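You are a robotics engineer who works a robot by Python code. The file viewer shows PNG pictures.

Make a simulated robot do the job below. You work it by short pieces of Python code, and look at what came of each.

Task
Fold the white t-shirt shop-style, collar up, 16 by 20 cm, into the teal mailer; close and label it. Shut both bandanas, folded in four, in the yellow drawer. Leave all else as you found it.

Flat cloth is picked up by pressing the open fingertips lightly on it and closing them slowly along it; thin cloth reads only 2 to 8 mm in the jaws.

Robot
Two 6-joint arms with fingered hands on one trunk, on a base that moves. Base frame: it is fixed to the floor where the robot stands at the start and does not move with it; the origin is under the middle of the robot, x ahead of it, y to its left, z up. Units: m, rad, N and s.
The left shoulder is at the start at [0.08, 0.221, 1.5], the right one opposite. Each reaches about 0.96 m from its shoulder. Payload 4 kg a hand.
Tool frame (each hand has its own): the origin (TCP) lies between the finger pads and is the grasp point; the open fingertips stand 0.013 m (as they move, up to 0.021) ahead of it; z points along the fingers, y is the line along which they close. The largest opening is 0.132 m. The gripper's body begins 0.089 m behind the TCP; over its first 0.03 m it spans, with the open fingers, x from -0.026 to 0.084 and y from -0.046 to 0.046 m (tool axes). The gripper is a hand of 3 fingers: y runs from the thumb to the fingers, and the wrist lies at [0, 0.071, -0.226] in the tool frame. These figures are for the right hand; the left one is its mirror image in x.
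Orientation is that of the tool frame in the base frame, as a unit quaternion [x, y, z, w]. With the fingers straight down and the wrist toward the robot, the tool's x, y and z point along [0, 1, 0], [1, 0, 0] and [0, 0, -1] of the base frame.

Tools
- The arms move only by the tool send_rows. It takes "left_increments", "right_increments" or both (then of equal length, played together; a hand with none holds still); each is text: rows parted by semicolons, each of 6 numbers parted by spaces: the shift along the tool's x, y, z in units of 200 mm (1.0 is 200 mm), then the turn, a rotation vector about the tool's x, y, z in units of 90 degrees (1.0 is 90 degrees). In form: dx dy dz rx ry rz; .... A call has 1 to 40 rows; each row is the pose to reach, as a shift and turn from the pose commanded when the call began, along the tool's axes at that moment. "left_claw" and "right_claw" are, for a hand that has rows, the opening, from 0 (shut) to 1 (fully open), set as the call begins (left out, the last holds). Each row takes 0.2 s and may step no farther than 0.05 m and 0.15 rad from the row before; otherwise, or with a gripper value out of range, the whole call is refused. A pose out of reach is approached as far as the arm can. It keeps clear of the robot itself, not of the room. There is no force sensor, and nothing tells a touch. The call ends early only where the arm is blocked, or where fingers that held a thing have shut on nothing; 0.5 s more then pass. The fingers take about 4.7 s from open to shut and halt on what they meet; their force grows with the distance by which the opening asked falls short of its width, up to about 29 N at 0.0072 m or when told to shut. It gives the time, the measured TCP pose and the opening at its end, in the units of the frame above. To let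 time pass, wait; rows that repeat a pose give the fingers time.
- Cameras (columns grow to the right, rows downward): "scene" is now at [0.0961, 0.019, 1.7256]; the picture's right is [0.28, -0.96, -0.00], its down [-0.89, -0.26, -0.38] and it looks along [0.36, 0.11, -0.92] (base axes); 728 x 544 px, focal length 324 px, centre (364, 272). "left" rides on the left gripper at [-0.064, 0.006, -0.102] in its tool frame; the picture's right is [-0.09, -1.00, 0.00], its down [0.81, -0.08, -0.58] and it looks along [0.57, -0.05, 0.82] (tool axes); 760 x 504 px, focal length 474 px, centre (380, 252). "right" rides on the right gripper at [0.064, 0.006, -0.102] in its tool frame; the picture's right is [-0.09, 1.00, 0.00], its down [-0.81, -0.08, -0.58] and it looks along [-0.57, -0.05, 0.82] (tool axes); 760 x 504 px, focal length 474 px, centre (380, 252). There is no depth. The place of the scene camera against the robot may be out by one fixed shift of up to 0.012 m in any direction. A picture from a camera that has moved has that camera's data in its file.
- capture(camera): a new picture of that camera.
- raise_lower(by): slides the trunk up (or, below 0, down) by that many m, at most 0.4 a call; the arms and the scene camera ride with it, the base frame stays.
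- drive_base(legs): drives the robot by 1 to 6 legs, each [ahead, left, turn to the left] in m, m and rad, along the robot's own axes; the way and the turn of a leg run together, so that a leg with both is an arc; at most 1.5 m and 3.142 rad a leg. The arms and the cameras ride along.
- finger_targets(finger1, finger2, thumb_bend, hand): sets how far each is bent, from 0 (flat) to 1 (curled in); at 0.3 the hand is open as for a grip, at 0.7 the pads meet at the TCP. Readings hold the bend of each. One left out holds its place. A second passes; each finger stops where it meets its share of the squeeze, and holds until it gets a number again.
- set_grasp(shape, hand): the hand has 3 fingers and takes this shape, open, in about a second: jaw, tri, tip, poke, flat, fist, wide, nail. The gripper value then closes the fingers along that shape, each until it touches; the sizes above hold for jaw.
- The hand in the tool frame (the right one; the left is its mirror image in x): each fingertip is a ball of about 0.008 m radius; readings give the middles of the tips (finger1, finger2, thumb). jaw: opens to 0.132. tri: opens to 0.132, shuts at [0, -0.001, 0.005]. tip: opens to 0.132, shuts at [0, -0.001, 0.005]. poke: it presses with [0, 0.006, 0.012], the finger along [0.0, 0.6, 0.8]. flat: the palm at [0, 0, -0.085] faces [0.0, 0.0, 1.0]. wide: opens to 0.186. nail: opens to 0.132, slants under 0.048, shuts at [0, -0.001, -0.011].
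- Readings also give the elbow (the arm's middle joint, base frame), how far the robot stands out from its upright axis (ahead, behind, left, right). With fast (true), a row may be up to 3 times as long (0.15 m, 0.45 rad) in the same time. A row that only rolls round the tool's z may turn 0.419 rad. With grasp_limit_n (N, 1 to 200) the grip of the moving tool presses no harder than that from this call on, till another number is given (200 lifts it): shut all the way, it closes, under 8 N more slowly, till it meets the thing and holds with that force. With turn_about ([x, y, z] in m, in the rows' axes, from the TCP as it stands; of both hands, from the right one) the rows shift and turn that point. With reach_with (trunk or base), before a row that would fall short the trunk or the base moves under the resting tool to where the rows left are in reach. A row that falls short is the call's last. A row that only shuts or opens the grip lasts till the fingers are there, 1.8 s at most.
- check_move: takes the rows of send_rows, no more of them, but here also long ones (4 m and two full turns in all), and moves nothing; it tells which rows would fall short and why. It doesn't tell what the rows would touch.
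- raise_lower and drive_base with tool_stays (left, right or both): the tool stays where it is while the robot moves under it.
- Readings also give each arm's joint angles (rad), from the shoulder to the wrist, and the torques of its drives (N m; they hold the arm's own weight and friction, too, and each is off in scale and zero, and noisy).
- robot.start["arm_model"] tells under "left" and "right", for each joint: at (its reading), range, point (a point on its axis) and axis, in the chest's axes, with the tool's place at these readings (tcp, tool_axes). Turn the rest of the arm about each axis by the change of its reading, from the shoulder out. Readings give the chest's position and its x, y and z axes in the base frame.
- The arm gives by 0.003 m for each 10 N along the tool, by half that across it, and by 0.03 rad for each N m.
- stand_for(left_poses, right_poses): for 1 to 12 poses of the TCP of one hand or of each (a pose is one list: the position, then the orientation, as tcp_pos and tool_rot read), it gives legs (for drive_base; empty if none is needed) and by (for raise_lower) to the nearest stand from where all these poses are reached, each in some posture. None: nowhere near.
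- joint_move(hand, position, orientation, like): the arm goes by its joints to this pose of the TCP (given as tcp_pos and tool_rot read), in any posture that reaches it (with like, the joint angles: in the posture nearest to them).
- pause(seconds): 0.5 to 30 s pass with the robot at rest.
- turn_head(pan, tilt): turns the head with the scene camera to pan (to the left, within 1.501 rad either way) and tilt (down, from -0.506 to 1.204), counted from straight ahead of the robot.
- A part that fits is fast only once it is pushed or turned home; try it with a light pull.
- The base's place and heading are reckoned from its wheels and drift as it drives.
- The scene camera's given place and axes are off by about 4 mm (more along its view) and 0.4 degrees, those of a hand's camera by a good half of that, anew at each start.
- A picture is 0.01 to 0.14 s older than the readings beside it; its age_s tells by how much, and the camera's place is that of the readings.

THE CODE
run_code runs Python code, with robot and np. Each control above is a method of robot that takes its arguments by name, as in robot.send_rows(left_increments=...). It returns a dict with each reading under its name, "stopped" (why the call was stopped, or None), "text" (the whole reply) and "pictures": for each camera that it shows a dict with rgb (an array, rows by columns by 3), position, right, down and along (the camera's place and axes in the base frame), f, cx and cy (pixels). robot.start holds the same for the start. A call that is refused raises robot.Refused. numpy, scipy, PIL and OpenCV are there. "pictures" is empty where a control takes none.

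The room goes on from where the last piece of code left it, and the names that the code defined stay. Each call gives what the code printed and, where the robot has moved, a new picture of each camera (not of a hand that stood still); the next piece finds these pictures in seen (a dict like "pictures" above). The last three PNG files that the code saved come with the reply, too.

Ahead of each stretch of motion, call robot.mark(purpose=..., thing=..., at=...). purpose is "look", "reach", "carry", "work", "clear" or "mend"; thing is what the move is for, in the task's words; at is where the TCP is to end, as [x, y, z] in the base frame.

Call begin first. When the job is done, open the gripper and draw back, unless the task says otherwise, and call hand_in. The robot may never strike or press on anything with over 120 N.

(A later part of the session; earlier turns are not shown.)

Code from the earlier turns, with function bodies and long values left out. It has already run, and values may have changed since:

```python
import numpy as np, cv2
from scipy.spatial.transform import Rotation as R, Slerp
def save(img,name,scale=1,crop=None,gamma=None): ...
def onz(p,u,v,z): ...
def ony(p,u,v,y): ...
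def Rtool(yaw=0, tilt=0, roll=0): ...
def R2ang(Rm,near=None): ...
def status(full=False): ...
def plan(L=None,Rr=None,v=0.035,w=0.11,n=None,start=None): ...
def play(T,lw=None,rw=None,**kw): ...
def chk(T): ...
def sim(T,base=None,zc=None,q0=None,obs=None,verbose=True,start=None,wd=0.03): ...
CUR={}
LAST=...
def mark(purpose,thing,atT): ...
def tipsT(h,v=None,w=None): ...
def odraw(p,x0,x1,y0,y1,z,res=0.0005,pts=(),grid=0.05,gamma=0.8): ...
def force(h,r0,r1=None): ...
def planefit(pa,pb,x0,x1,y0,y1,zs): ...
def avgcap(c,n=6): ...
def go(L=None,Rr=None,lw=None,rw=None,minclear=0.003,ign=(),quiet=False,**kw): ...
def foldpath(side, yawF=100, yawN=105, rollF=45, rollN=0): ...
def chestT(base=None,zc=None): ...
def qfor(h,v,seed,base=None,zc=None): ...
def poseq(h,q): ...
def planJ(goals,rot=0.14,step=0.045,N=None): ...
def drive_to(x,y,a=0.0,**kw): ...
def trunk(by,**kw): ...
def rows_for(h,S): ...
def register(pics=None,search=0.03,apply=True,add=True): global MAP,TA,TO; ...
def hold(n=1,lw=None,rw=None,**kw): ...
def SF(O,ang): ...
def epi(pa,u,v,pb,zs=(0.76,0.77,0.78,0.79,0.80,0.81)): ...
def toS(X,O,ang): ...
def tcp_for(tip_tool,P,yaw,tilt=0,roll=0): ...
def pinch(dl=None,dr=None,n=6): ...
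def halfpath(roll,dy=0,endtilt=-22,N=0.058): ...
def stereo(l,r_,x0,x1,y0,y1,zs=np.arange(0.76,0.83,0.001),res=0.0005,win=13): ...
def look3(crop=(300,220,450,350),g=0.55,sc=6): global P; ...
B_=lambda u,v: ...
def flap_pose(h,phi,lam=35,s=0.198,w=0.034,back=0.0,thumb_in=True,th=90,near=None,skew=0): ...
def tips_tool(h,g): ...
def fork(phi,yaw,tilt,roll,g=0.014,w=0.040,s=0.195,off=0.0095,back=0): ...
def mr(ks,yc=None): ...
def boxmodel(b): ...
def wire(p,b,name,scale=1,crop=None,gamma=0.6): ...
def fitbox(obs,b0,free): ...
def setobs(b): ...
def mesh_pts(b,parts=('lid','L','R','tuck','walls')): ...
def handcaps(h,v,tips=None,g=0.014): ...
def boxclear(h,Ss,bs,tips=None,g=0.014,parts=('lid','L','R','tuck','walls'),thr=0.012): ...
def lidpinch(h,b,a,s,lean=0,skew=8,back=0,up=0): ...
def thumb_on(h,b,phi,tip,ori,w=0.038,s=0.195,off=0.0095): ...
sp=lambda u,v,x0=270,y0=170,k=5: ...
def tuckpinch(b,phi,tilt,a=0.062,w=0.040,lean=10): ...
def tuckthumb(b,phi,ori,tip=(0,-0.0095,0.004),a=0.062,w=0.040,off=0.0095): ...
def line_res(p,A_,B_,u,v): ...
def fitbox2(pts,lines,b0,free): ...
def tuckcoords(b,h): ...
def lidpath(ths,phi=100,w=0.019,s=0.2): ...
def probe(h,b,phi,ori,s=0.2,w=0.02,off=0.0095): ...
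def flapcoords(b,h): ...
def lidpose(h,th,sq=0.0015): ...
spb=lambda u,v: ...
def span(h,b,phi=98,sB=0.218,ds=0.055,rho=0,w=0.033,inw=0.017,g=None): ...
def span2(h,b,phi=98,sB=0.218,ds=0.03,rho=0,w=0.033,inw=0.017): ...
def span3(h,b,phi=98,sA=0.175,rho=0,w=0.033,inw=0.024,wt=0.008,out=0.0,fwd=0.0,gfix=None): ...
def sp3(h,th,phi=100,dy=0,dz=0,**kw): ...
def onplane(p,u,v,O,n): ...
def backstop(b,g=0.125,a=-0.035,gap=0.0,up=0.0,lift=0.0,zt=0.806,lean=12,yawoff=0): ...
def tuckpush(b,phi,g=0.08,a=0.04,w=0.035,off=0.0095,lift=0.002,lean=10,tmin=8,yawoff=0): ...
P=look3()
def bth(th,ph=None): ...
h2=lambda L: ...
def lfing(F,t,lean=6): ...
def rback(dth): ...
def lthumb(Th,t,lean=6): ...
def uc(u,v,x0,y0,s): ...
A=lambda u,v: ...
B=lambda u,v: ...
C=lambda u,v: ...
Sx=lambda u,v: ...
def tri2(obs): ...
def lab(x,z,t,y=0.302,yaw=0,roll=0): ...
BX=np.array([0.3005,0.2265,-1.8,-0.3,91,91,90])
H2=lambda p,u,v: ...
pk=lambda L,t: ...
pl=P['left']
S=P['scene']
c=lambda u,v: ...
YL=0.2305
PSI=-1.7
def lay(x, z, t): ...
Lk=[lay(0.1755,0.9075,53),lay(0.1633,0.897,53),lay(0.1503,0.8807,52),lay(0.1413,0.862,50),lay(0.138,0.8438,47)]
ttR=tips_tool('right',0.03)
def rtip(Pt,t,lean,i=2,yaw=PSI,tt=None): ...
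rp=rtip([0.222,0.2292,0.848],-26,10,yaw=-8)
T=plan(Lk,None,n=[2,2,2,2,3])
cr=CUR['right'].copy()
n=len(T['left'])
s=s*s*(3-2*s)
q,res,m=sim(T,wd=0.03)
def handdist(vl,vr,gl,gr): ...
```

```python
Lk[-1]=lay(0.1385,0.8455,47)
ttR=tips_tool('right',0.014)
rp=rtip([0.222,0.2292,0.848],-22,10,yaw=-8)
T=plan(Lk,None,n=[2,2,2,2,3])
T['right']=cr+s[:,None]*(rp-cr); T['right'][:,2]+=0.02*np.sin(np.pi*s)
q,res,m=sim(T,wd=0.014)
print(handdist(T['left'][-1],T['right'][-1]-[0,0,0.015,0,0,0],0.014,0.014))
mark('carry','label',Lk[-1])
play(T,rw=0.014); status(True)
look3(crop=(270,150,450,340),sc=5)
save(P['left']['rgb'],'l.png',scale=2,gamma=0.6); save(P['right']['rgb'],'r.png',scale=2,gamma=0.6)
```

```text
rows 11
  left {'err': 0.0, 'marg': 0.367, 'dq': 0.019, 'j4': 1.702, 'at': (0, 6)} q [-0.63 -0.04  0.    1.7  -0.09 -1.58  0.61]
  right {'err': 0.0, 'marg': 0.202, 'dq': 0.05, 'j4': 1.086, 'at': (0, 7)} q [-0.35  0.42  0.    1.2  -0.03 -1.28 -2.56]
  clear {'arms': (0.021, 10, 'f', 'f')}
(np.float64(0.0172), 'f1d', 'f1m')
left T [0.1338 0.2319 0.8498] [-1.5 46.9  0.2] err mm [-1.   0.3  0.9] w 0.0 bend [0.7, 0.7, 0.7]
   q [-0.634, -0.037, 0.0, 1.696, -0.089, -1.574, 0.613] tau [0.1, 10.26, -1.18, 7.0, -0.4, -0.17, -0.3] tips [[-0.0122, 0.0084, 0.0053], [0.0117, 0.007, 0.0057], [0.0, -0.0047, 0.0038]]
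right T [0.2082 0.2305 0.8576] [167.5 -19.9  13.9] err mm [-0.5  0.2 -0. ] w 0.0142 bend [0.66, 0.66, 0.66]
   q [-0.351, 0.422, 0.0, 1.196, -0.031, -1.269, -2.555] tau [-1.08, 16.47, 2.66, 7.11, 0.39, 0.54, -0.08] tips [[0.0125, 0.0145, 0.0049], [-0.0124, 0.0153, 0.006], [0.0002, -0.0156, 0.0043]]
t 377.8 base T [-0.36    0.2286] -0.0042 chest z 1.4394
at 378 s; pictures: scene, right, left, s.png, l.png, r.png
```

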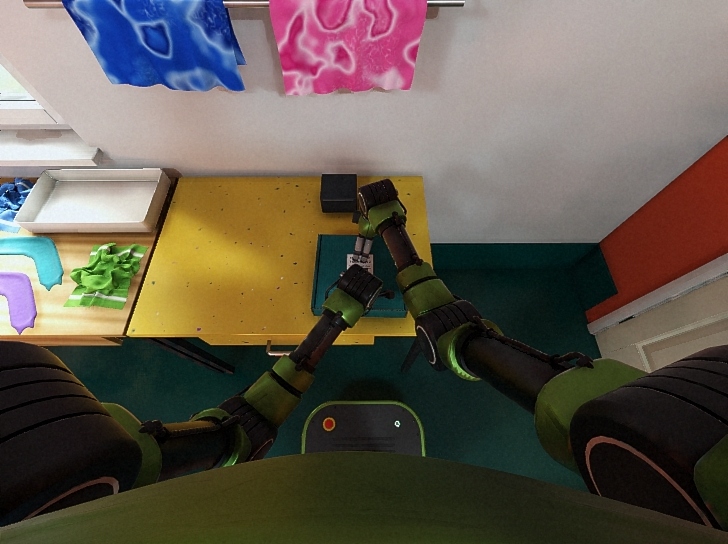

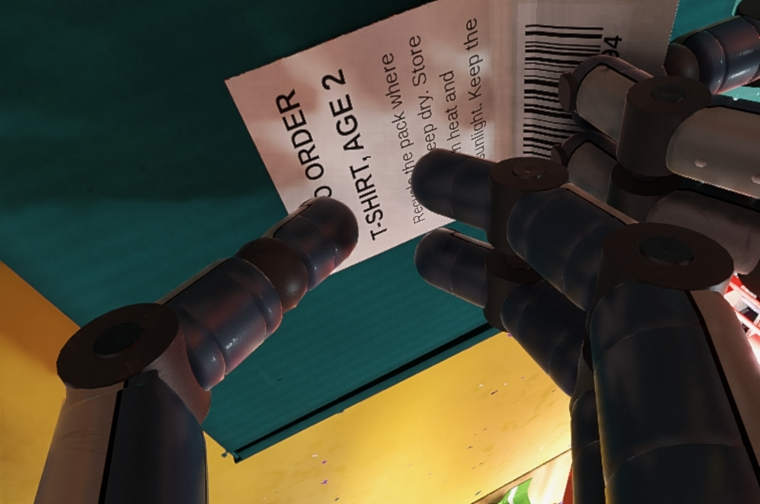

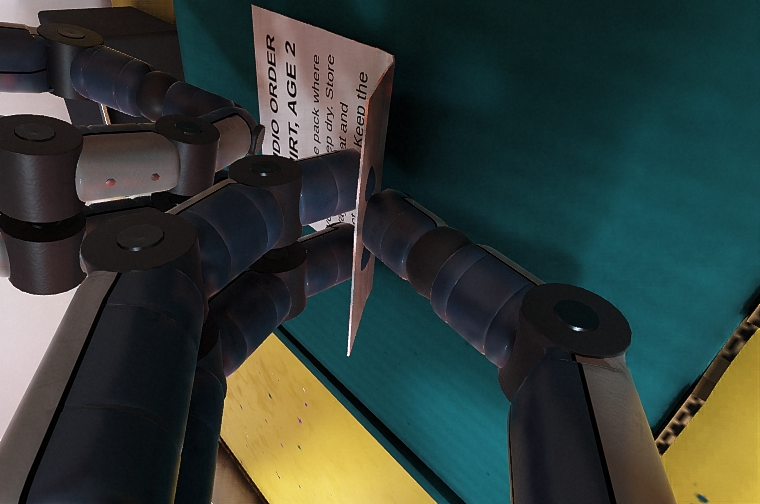

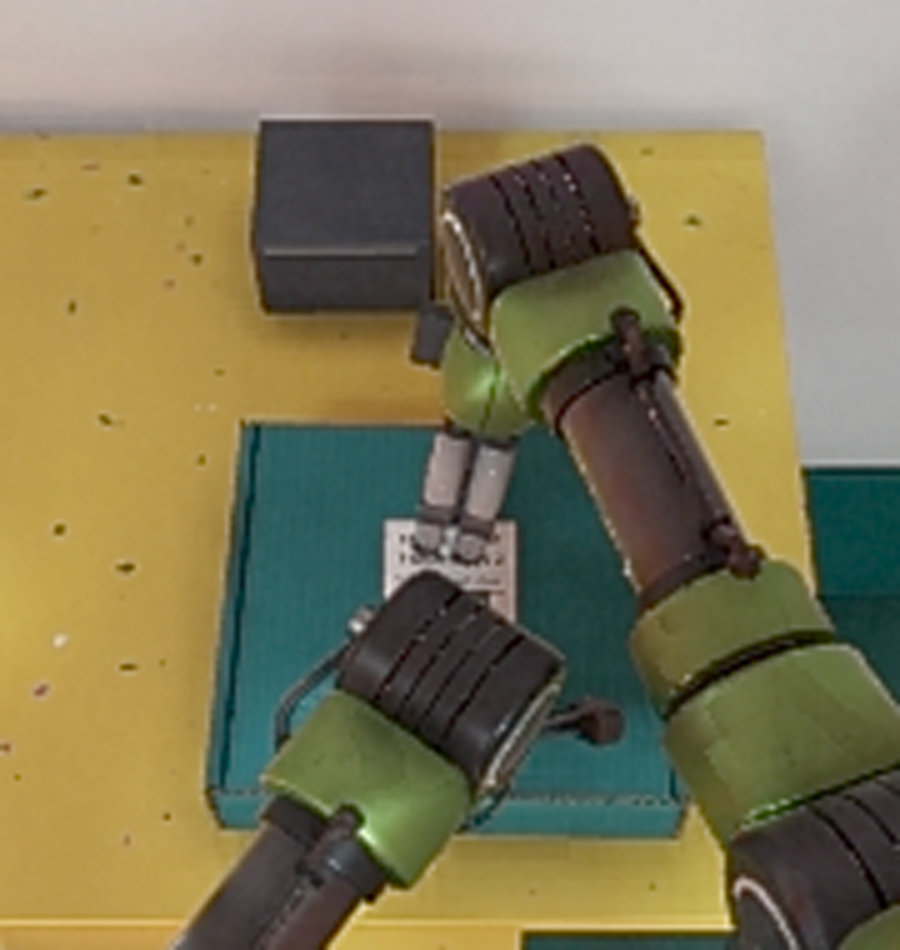

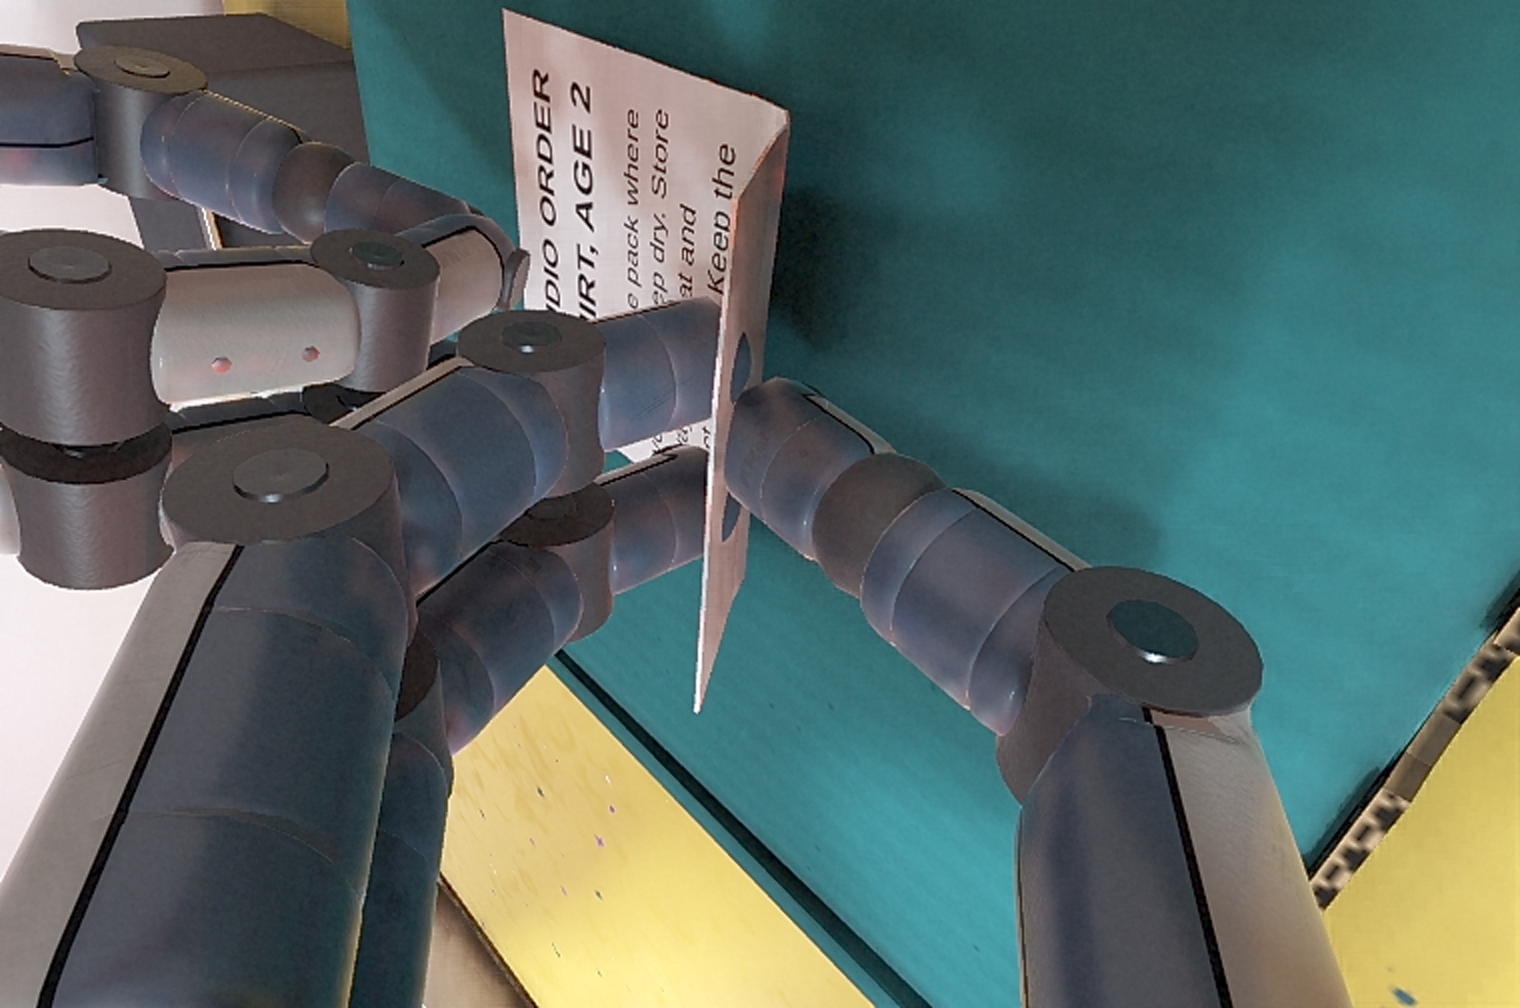

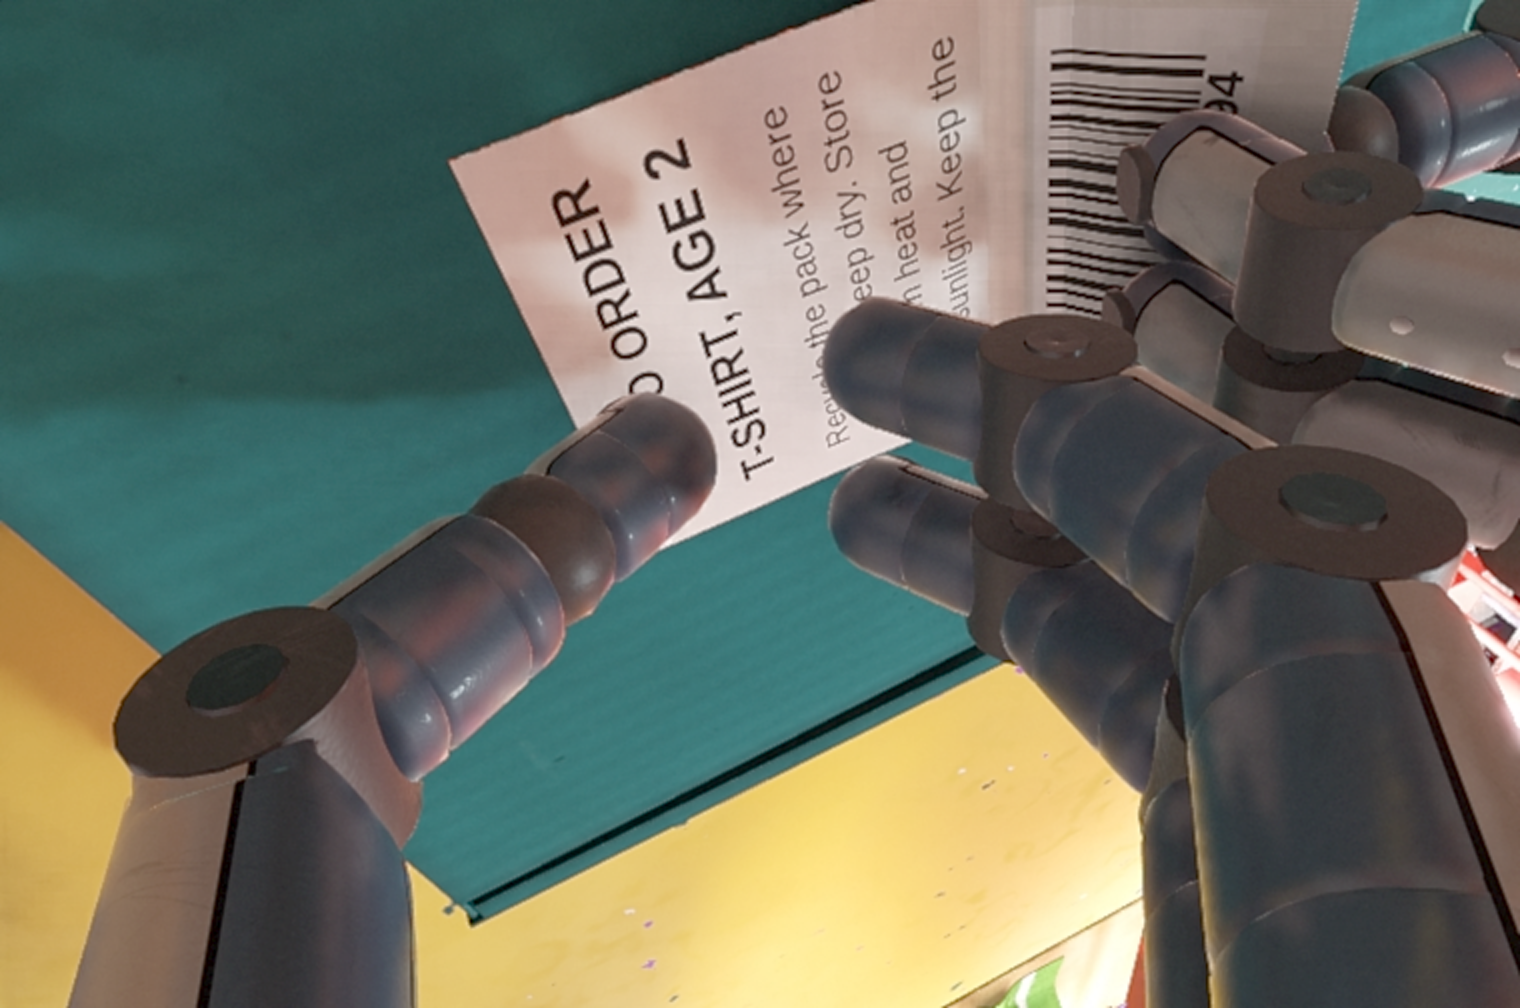

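```python
print(onz(*H2(P['right'],449,161),0.8262).round(4), onz(*H2(P['left'],504,10),0.8262).round(4))
rp2=rtip([0.2245,0.2292,0.8322],-22,10,yaw=-8)
mark('work','press the label on the lid',rp2)
ra=LAST
go(None,[rp2],n=[3],quiet=True); print(tipsT('right').round(4),force('right',ra))
cl=CUR['left'].copy()
Lk=[cl+[-0.001,0,0.0005,0,0,0],cl+[-0.012,0,0.002,0,0,0],cl+[-0.03,0.002,0.008,0,0,0],cl+[-0.05,0.05,0.045,0,5,0]]
T=plan(Lk,None,n=[3,2,1,3]); q,res,m=sim(T,wd=0.014); boxclear('left',T['left'],BX,g=0.014,thr=0.005)
mark('clear','label',Lk[-1])
play(T,lw=0.014); status(True)
look3(crop=(270,150,450,340),sc=5)
save(P['left']['rgb'],'l.png',scale=2,gamma=0.6); save(P['right']['rgb'],'r.png',scale=2,gamma=0.6)
```

```text
[0.2275 0.1924 0.8262] [0.2242 0.1927 0.8262]
left T [0.1335 0.232  0.85  ] [-1.5 46.9  0.2] err mm [-1.3  0.4  1.1] w 0.0 bend [0.7, 0.7, 0.7]
right T [0.2121 0.231  0.844 ] [167.4 -19.6  14.1] err mm [0.9 0.6 2.2] w 0.0139 bend [0.66, 0.66, 0.66]
t 378.9 base T [-0.36    0.2287] -0.0042 chest z 1.4395
[[0.1946 0.222  0.8428]
 [0.1986 0.2463 0.8463]
 [0.2236 0.2299 0.8362]] [-1.  -0.7  4.9]
rows 9
  left {'err': 0.0, 'marg': 0.389, 'dq': 0.089, 'j4': 1.703, 'at': (6, 6)} q [-0.63 -0.26  0.    2.01 -0.14 -1.59  0.6 ]
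  clear {'arms': (0.026, 0, 'f', 'f')}
left near box: {'thtip-lid': (0.0018, 0), 'thd-lid': (0.002, 0), 'thm-lid': (0.0025, 0)}
left T [0.084  0.2813 0.8936] [-1.6 51.9 -0.1] err mm [-0.8 -0.3 -0.3] w 0.0132 bend [0.66, 0.66, 0.65]
   q [-0.632, -0.255, 0.0, 1.998, -0.138, -1.585, 0.599] tau [-0.22, 5.76, -1.11, 6.43, -0.43, -0.02, -0.24] tips [[-0.0116, 0.015, 0.0062], [0.0121, 0.0153, 0.0066], [0.0006, -0.0159, 0.0042]]
right T [0.2109 0.2315 0.845 ] [167.6 -19.7  14. ] err mm [-0.3  1.1  3.2] w 0.0149 bend [0.66, 0.66, 0.65]
   q [-0.349, 0.436, 0.0, 1.134, -0.028, -1.218, -2.555] tau [0.32, 14.51, 2.53, 4.85, -0.4, 1.06, -0.26] tips [[0.0125, 0.0145, 0.0049], [-0.0124, 0.0153, 0.006], [-0.0006, -0.0161, 0.0038]]
t 383.1 base T [-0.36    0.2287] -0.0042 chest z 1.4394
at 383 s; pictures: scene, right, left, s.png, l.png, r.png
```

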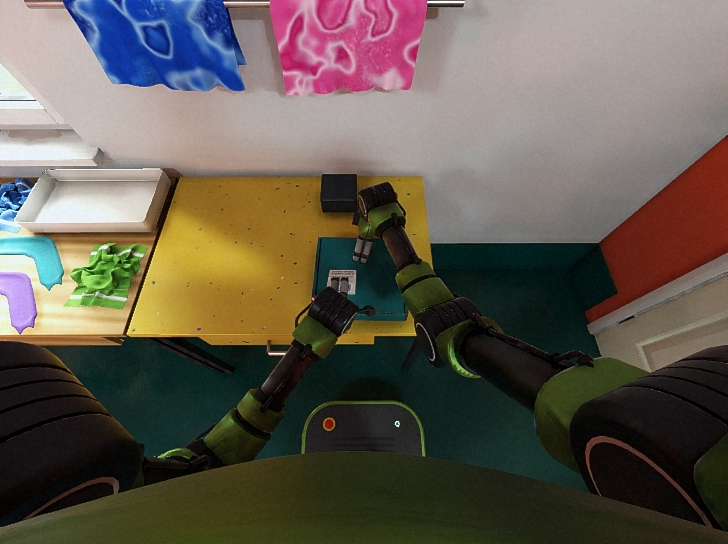

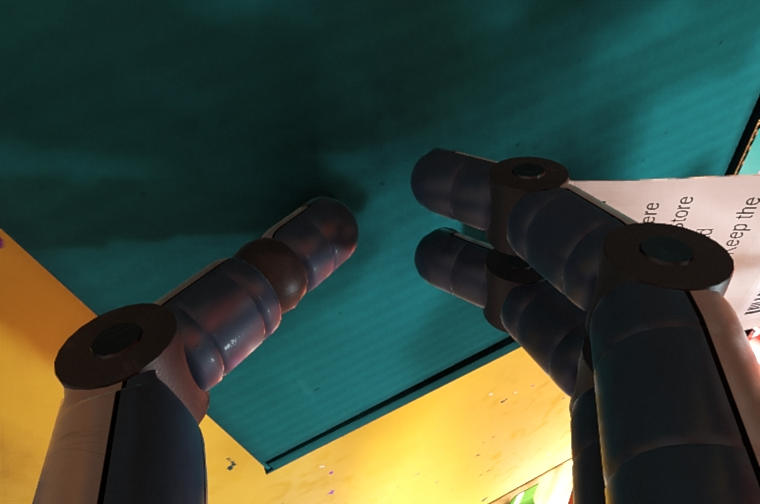

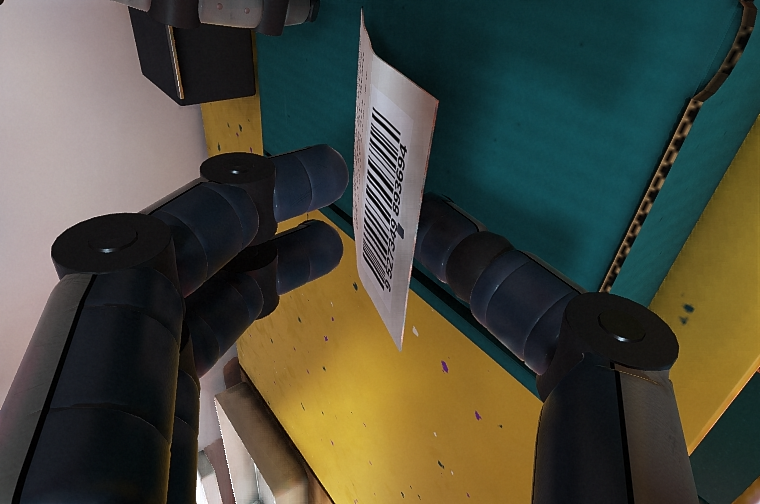

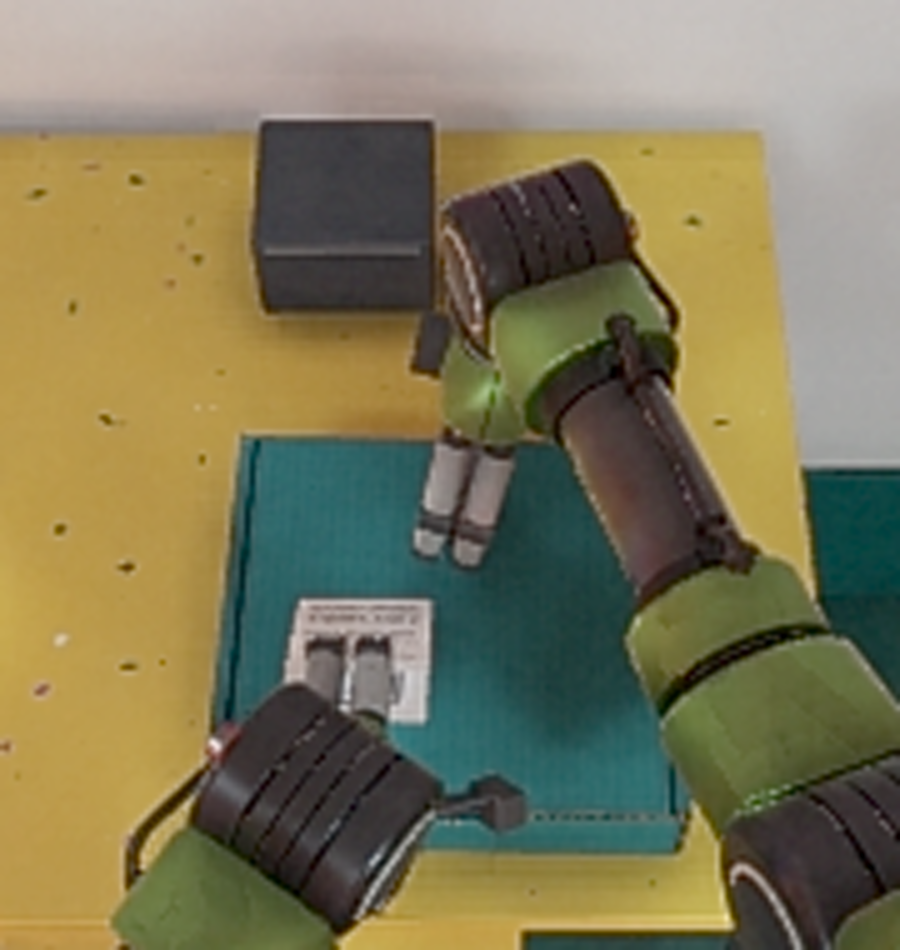

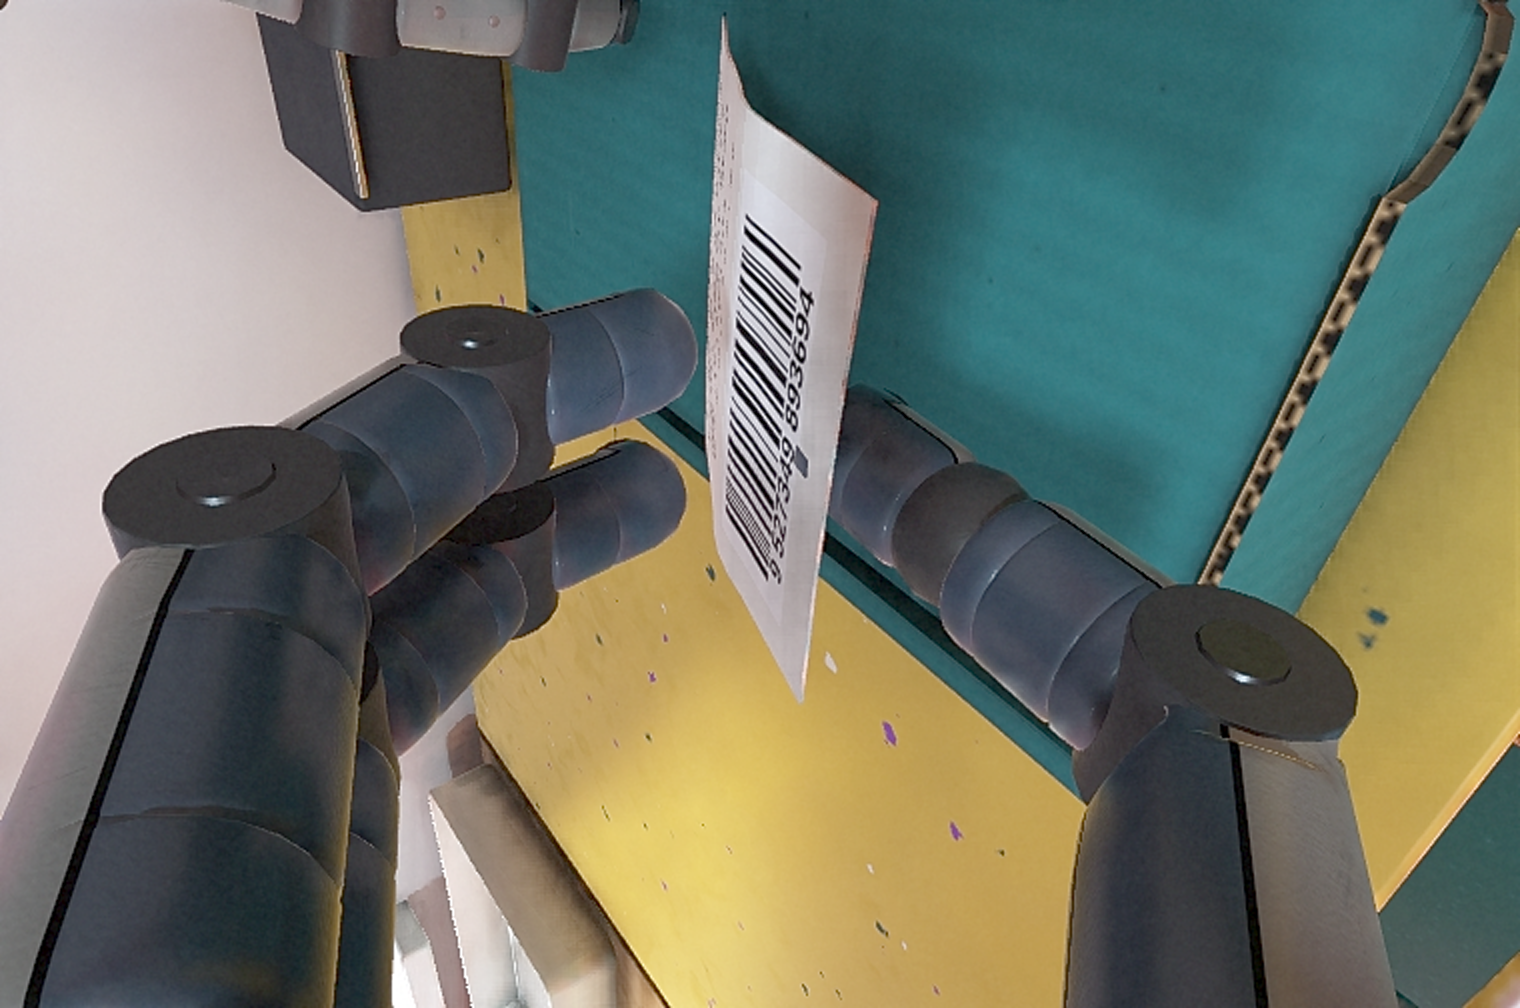

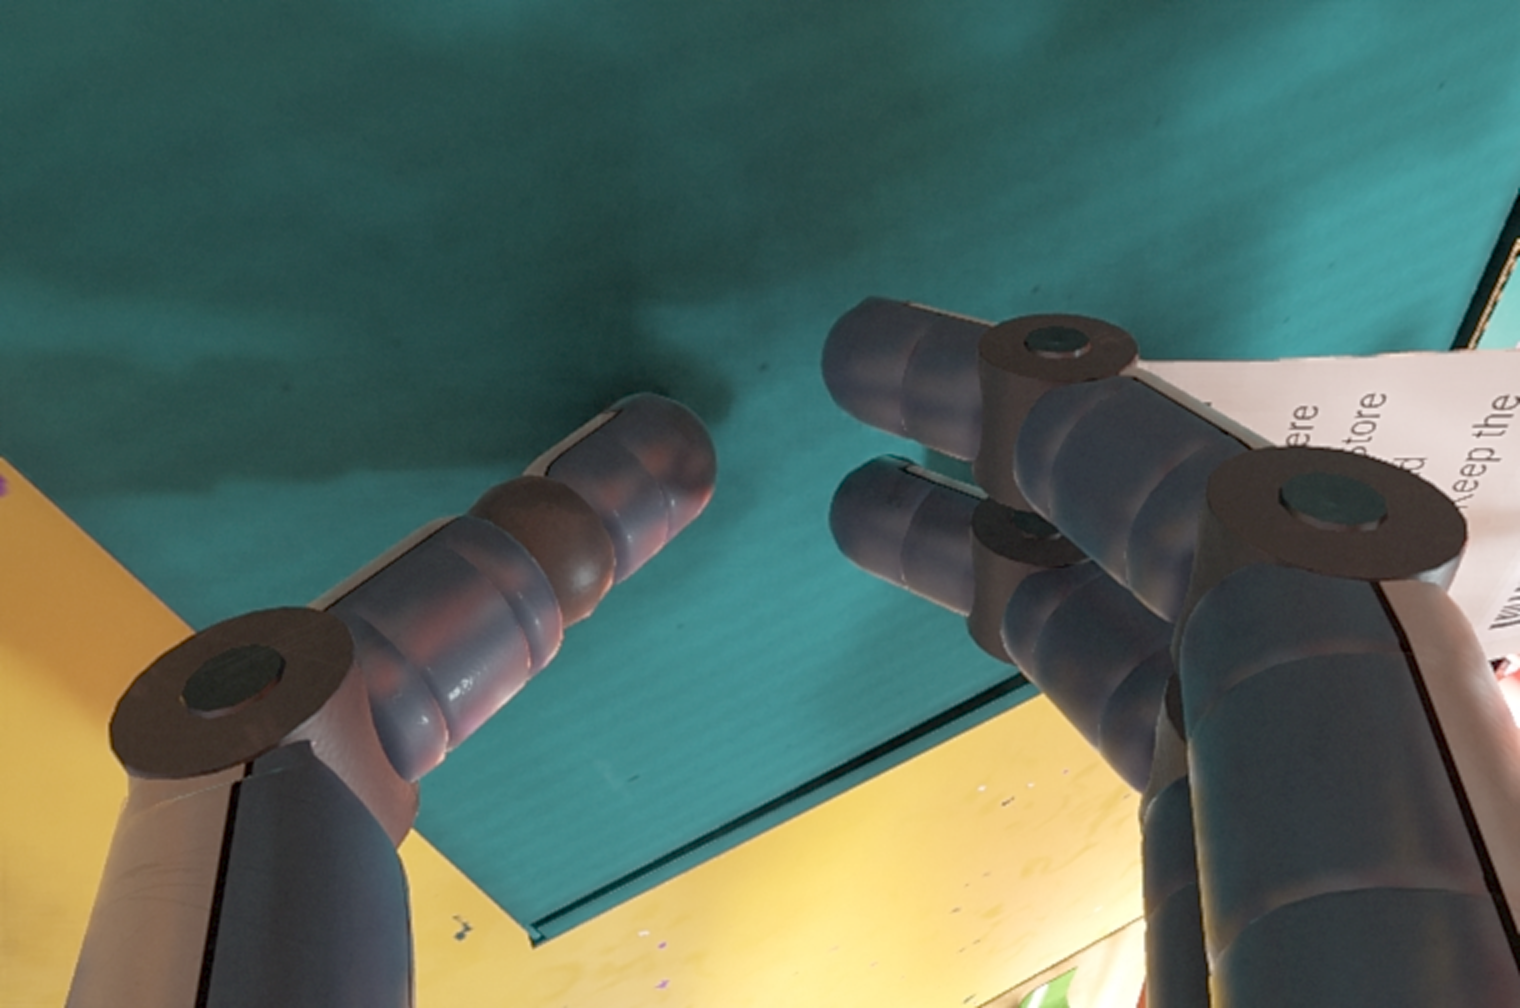

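```python
pl=avgcap('left',4); S=avgcap('scene',6)
tl=tipsT('left'); print(tl.round(4),tipsT('right').round(4))
yc=0.2813
for uv in [(877,203),(812,152),(748,104),(733,60),(724,15)]: print(uv,ony(*H2(pl,*uv),yc-0.0383).round(4))
for uv in [(803,703),(718,553)]: print(uv,ony(*H2(pl,*uv),yc+0.0383).round(4))
c=lambda u,v:(S,*uc(u,v,270,150,5))
print(tri2([H2(pl,724,15),c(432,600)]),tri2([H2(pl,877,203),c(427,722)]))
for uv in [(242,436),(686,820)]: print(onz(*c(*uv),0.826).round(4))
save(pl['rgb'],'l.png',scale=5,crop=(320,0,520,360),gamma=0.6)
save(S['rgb'],'s.png',scale=12,crop=(305,230,415,325),gamma=0.6)
```

```text
[[0.098  0.2693 0.9013]
 [0.0989 0.293  0.9018]
 [0.0775 0.2824 0.8785]] [[0.1934 0.2224 0.8438]
 [0.1973 0.2468 0.8473]
 [0.2245 0.2308 0.8356]]
(877, 203) [0.0677 0.243  0.8908]
(812, 152) [0.0848 0.243  0.8846]
(748, 104) [0.1064 0.243  0.8772]
(733, 60) [0.1311 0.243  0.8611]
(724, 15) [0.1681 0.243  0.8354]
(803, 703) [0.0714 0.3196 0.8882]
(718, 553) [0.1078 0.3196 0.8773]
(array([0.1736, 0.244 , 0.8313]), [[-0.0, -0.0], [-0.0, 0.0]]) (array([0.0735, 0.2455, 0.8848]), [[-0.2, -0.4], [-0.1, 0.1]])
[0.2914 0.3615 0.826 ]
[0.0396 0.1048 0.826 ]
at 383 s; pictures: l.png, s.png
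```

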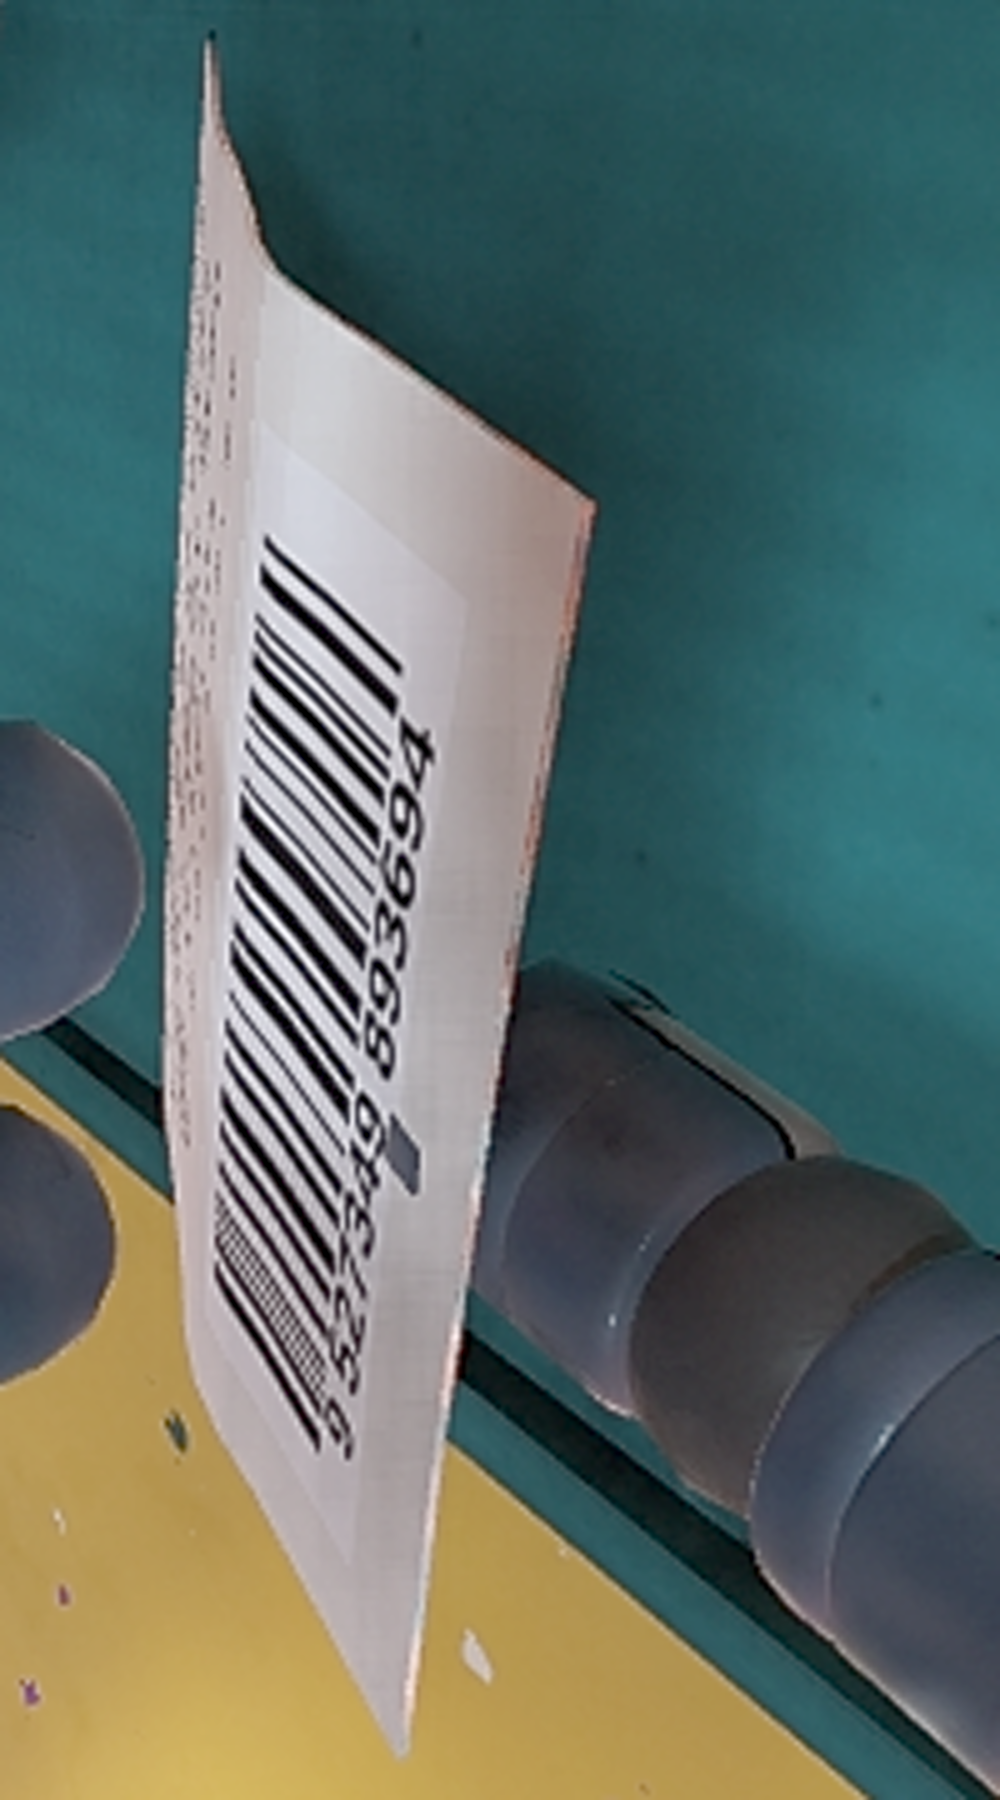

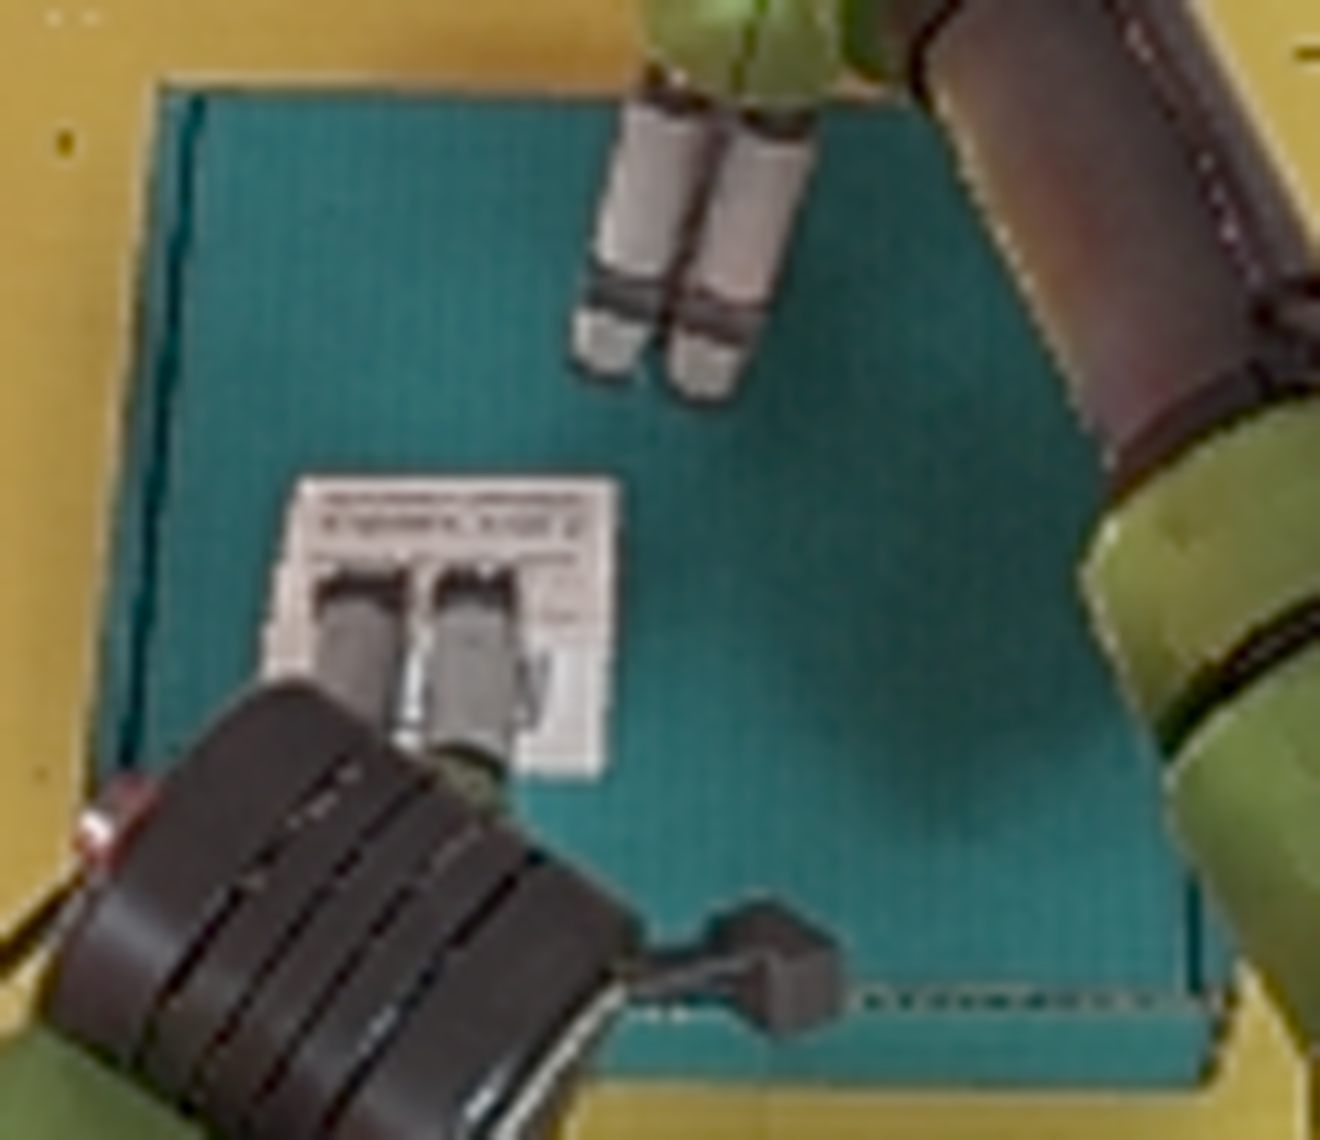

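```python
BX=np.array([0.2905,0.2275,-1.9,-0.3,91,91,90]); YL=0.2315; XL=0.167
ttL=np.array(LAST['left_fingertips']); ttR0=tips_tool('right',0.0)
def lth(x,z,t,dy=0,roll=0): return tcp_for(ttL[2],[x,YL+(x-XL)*np.tan(np.radians(PSI))+dy,z],PSI,t,roll)
cl=CUR['left'].copy(); cr=CUR['right'].copy()
print(lth(0.0775,0.8785,52,dy=0.0483)-cl)
Lk=[lth(0.095,0.886,52,dy=0.032),lth(0.128,0.880,52,dy=0.001),lth(0.1255,0.868,51),lth(0.1215,0.852,46),lth(0.1205,0.839,40)]
rh=rtip([0.232,0.2295,0.874],-34,8,yaw=-8,tt=ttR0); rq=rtip([0.188,0.231,0.846],-42,8,yaw=-8,tt=ttR0); rp3=rtip([0.186,0.231,0.8325],-42,8,yaw=-8,tt=ttR0)
Rk=[cr+[0.004,0,0.024,0,-4,0],rh,rh+[-0.008,0,-0.002,0,-2,0],rtip([0.208,0.2305,0.862],-40,8,yaw=-8,tt=ttR0),rq]
T=plan(Lk,Rk,n=[3,3,2,2,3]); q,res,m=sim(T,wd=0.014)
print([handdist(a,b,0.014,0.0)[0] for a,b in zip(T['left'],T['right'])])
print(handdist(Lk[-1],rp3,0.014,0),handdist(lth(0.116,0.839,29),rp3,0.014,0))
boxclear('left',T['left'],BX,g=0.014,thr=0.012); boxclear('right',[rp3],BX,g=0.0,thr=0.012)
T2=plan(Lk+[lth(0.116,0.839,29),lth(0.09,0.842,29)],Rk+[rp3,rp3],n=[3,3,2,2,3,3,3]); sim(T2,wd=0.014); print(chk(T2))
```

```text
[-0.0009 -0.0002 -0.0003  0.      0.      0.    ]
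rows 13
  left {'err': 0.0, 'marg': 0.288, 'dq': 0.057, 'j4': 1.699, 'at': (12, 6)} q [-0.6   0.01  0.    1.7  -0.01 -1.72  0.58]
  right {'err': 0.0, 'marg': 0.383, 'dq': 0.093, 'j4': 0.796, 'at': (7, 7)} q [-0.32  0.62  0.    0.8   0.11 -1.41 -2.61]
  clear {'arms': (0.003, 12, 'f', 'f')}
[np.float64(0.0757), np.float64(0.0717), np.float64(0.0673), np.float64(0.0593), np.float64(0.049), np.float64(0.0461), np.float64(0.0457), np.float64(0.0436), np.float64(0.0389), np.float64(0.0325), np.float64(0.0235), np.float64(0.0148), np.float64(0.0096)]
(np.float64(0.0082), 'f1d', 'f1m') (np.float64(0.0044), 'f1m', 'f1m')
left near box: {'thtip-lid': (0.005, 12), 'thd-lid': (0.0071, 12), 'thm-lid': (0.0096, 12)}
right near box: {'f1tip-lid': (0.0076, 0), 'f2tip-lid': (0.0101, 0), 'thtip-lid': (0.0002, 0), 'thd-lid': (-0.0013, 0), 'thm-lid': (-0.0004, 0), 'thp-lid': (0.0092, 0)}
rows 19
  left {'err': 0.0, 'marg': 0.092, 'dq': 0.076, 'j4': 1.623, 'at': (18, 6)} q [-0.58  0.04  0.    1.7   0.1  -1.91  0.58]
  right {'err': 0.0, 'marg': 0.383, 'dq': 0.093, 'j4': 0.743, 'at': (7, 7)} q [-0.32  0.63  0.    0.74  0.11 -1.36 -2.62]
  clear {'arms': (0.001, 13, 'f', 'f')}
every row is in reach
left fingertips at the last pose, as now bent (base frame): [[0.418, 0.097, 0.855], [0.415, 0.121, 0.856], [0.389, 0.106, 0.842]]
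right fingertips at the last pose, as now bent (base frame): [[0.465, 0.106, 0.847], [0.467, 0.13, 0.849], [0.49, 0.117, 0.828]]
None
at 383 s; pictures: scene
```

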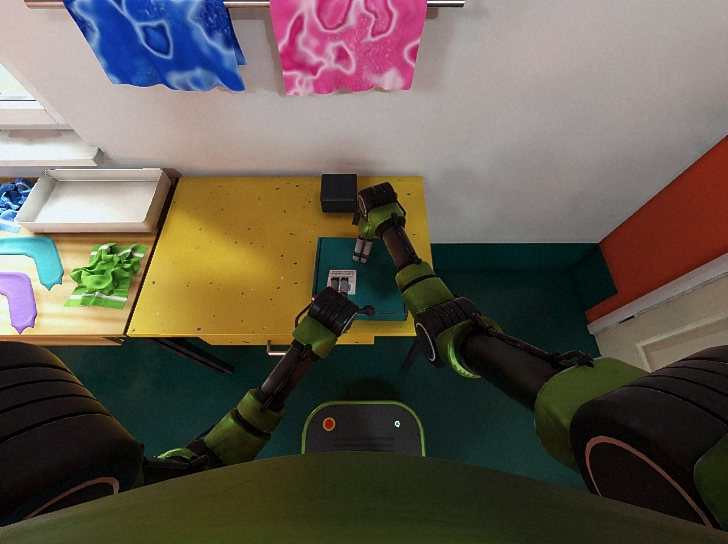

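```python
Rk=[cr+[0.004,0,0.024,0,-3,0],rtip([0.232,0.2295,0.874],-28,8,yaw=-8,tt=ttR0),rtip([0.228,0.2295,0.873],-30,8,yaw=-8,tt=ttR0),rtip([0.216,0.2305,0.864],-32,8,yaw=-8,tt=ttR0),rtip([0.205,0.231,0.850],-32,8,yaw=-8,tt=ttR0)]
T=plan(Lk,Rk,n=[3,3,2,2,3]); q,res,m=sim(T,wd=0.014)
print([handdist(a,b,0.014,0.0)[0] for a,b in zip(T['left'],T['right'])])
for x in (0.2,0.195,0.19):
    p=rtip([x,0.231,0.8345],-32,8,yaw=-8,tt=ttR0); print(x,handdist(Lk[-1],p,0.014,0),handdist(lth(0.116,0.839,30),p,0.014,0))
boxclear('right',[p],BX,g=0.0,thr=0.012)
mark('mend','label',Lk[-1])
play(T,rw=0.0); status(True)
look3(crop=(270,150,450,340),sc=5)
save(P['left']['rgb'],'l.png',scale=2,gamma=0.6); save(P['right']['rgb'],'r.png',scale=2,gamma=0.6)
```

```text
rows 13
  left {'err': 0.0, 'marg': 0.288, 'dq': 0.057, 'j4': 1.699, 'at': (12, 6)} q [-0.6   0.01  0.    1.7  -0.01 -1.72  0.58]
  right {'err': 0.0, 'marg': 0.405, 'dq': 0.035, 'j4': 0.998, 'at': (7, 7)} q [-0.34  0.53  0.    1.01  0.03 -1.37 -2.59]
  clear {'arms': (0.017, 12, 'f', 'f')}
[np.float64(0.0755), np.float64(0.0713), np.float64(0.0665), np.float64(0.0576), np.float64(0.0458), np.float64(0.0417), np.float64(0.0428), np.float64(0.0435), np.float64(0.0408), np.float64(0.0348), np.float64(0.0285), np.float64(0.0227), np.float64(0.0194)]
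0.2 (np.float64(0.015), 'f1d', 'f1m') (np.float64(0.0111), 'f1m', 'f1m')
0.195 (np.float64(0.01), 'f1d', 'f1m') (np.float64(0.0062), 'f1m', 'f1m')
0.19 (np.float64(0.005), 'f1d', 'f1m') (np.float64(0.0012), 'f1m', 'f1m')
right near box: {'f1tip-lid': (0.0073, 0), 'f2tip-lid': (0.0095, 0), 'thtip-lid': (0.0007, 0), 'thd-lid': (0.0028, 0), 'thm-lid': (0.0065, 0)}
left T [0.1297 0.2317 0.8524] [-1.6 39.9  0.1] err mm [-0.2 -0.2 -0. ] w 0.0113 bend [0.66, 0.66, 0.66]
   q [-0.6, 0.01, 0.0, 1.691, -0.016, -1.71, 0.578] tau [0.18, 10.92, -1.04, 6.07, -0.22, -0.16, -0.36] tips [[-0.0116, 0.015, 0.0062], [0.0121, 0.0153, 0.0066], [0.0005, -0.0168, 0.0048]]
right T [0.1996 0.2319 0.8587] [165.7 -30.   14.3] err mm [0.2 0.7 0.6] w 0.0 bend [0.72, 0.71, 0.7]
   q [-0.337, 0.532, 0.0, 1.007, 0.031, -1.36, -2.587] tau [-1.03, 17.91, 2.5, 6.15, 0.51, 0.44, -0.1] tips [[0.0118, 0.0036, 0.0054], [-0.0112, 0.0053, 0.0051], [0.0001, -0.0052, 0.0037]]
t 386.2 base T [-0.36    0.2287] -0.0042 chest z 1.4394
at 391 s; pictures: scene, right, left, s.png, l.png, r.png
```

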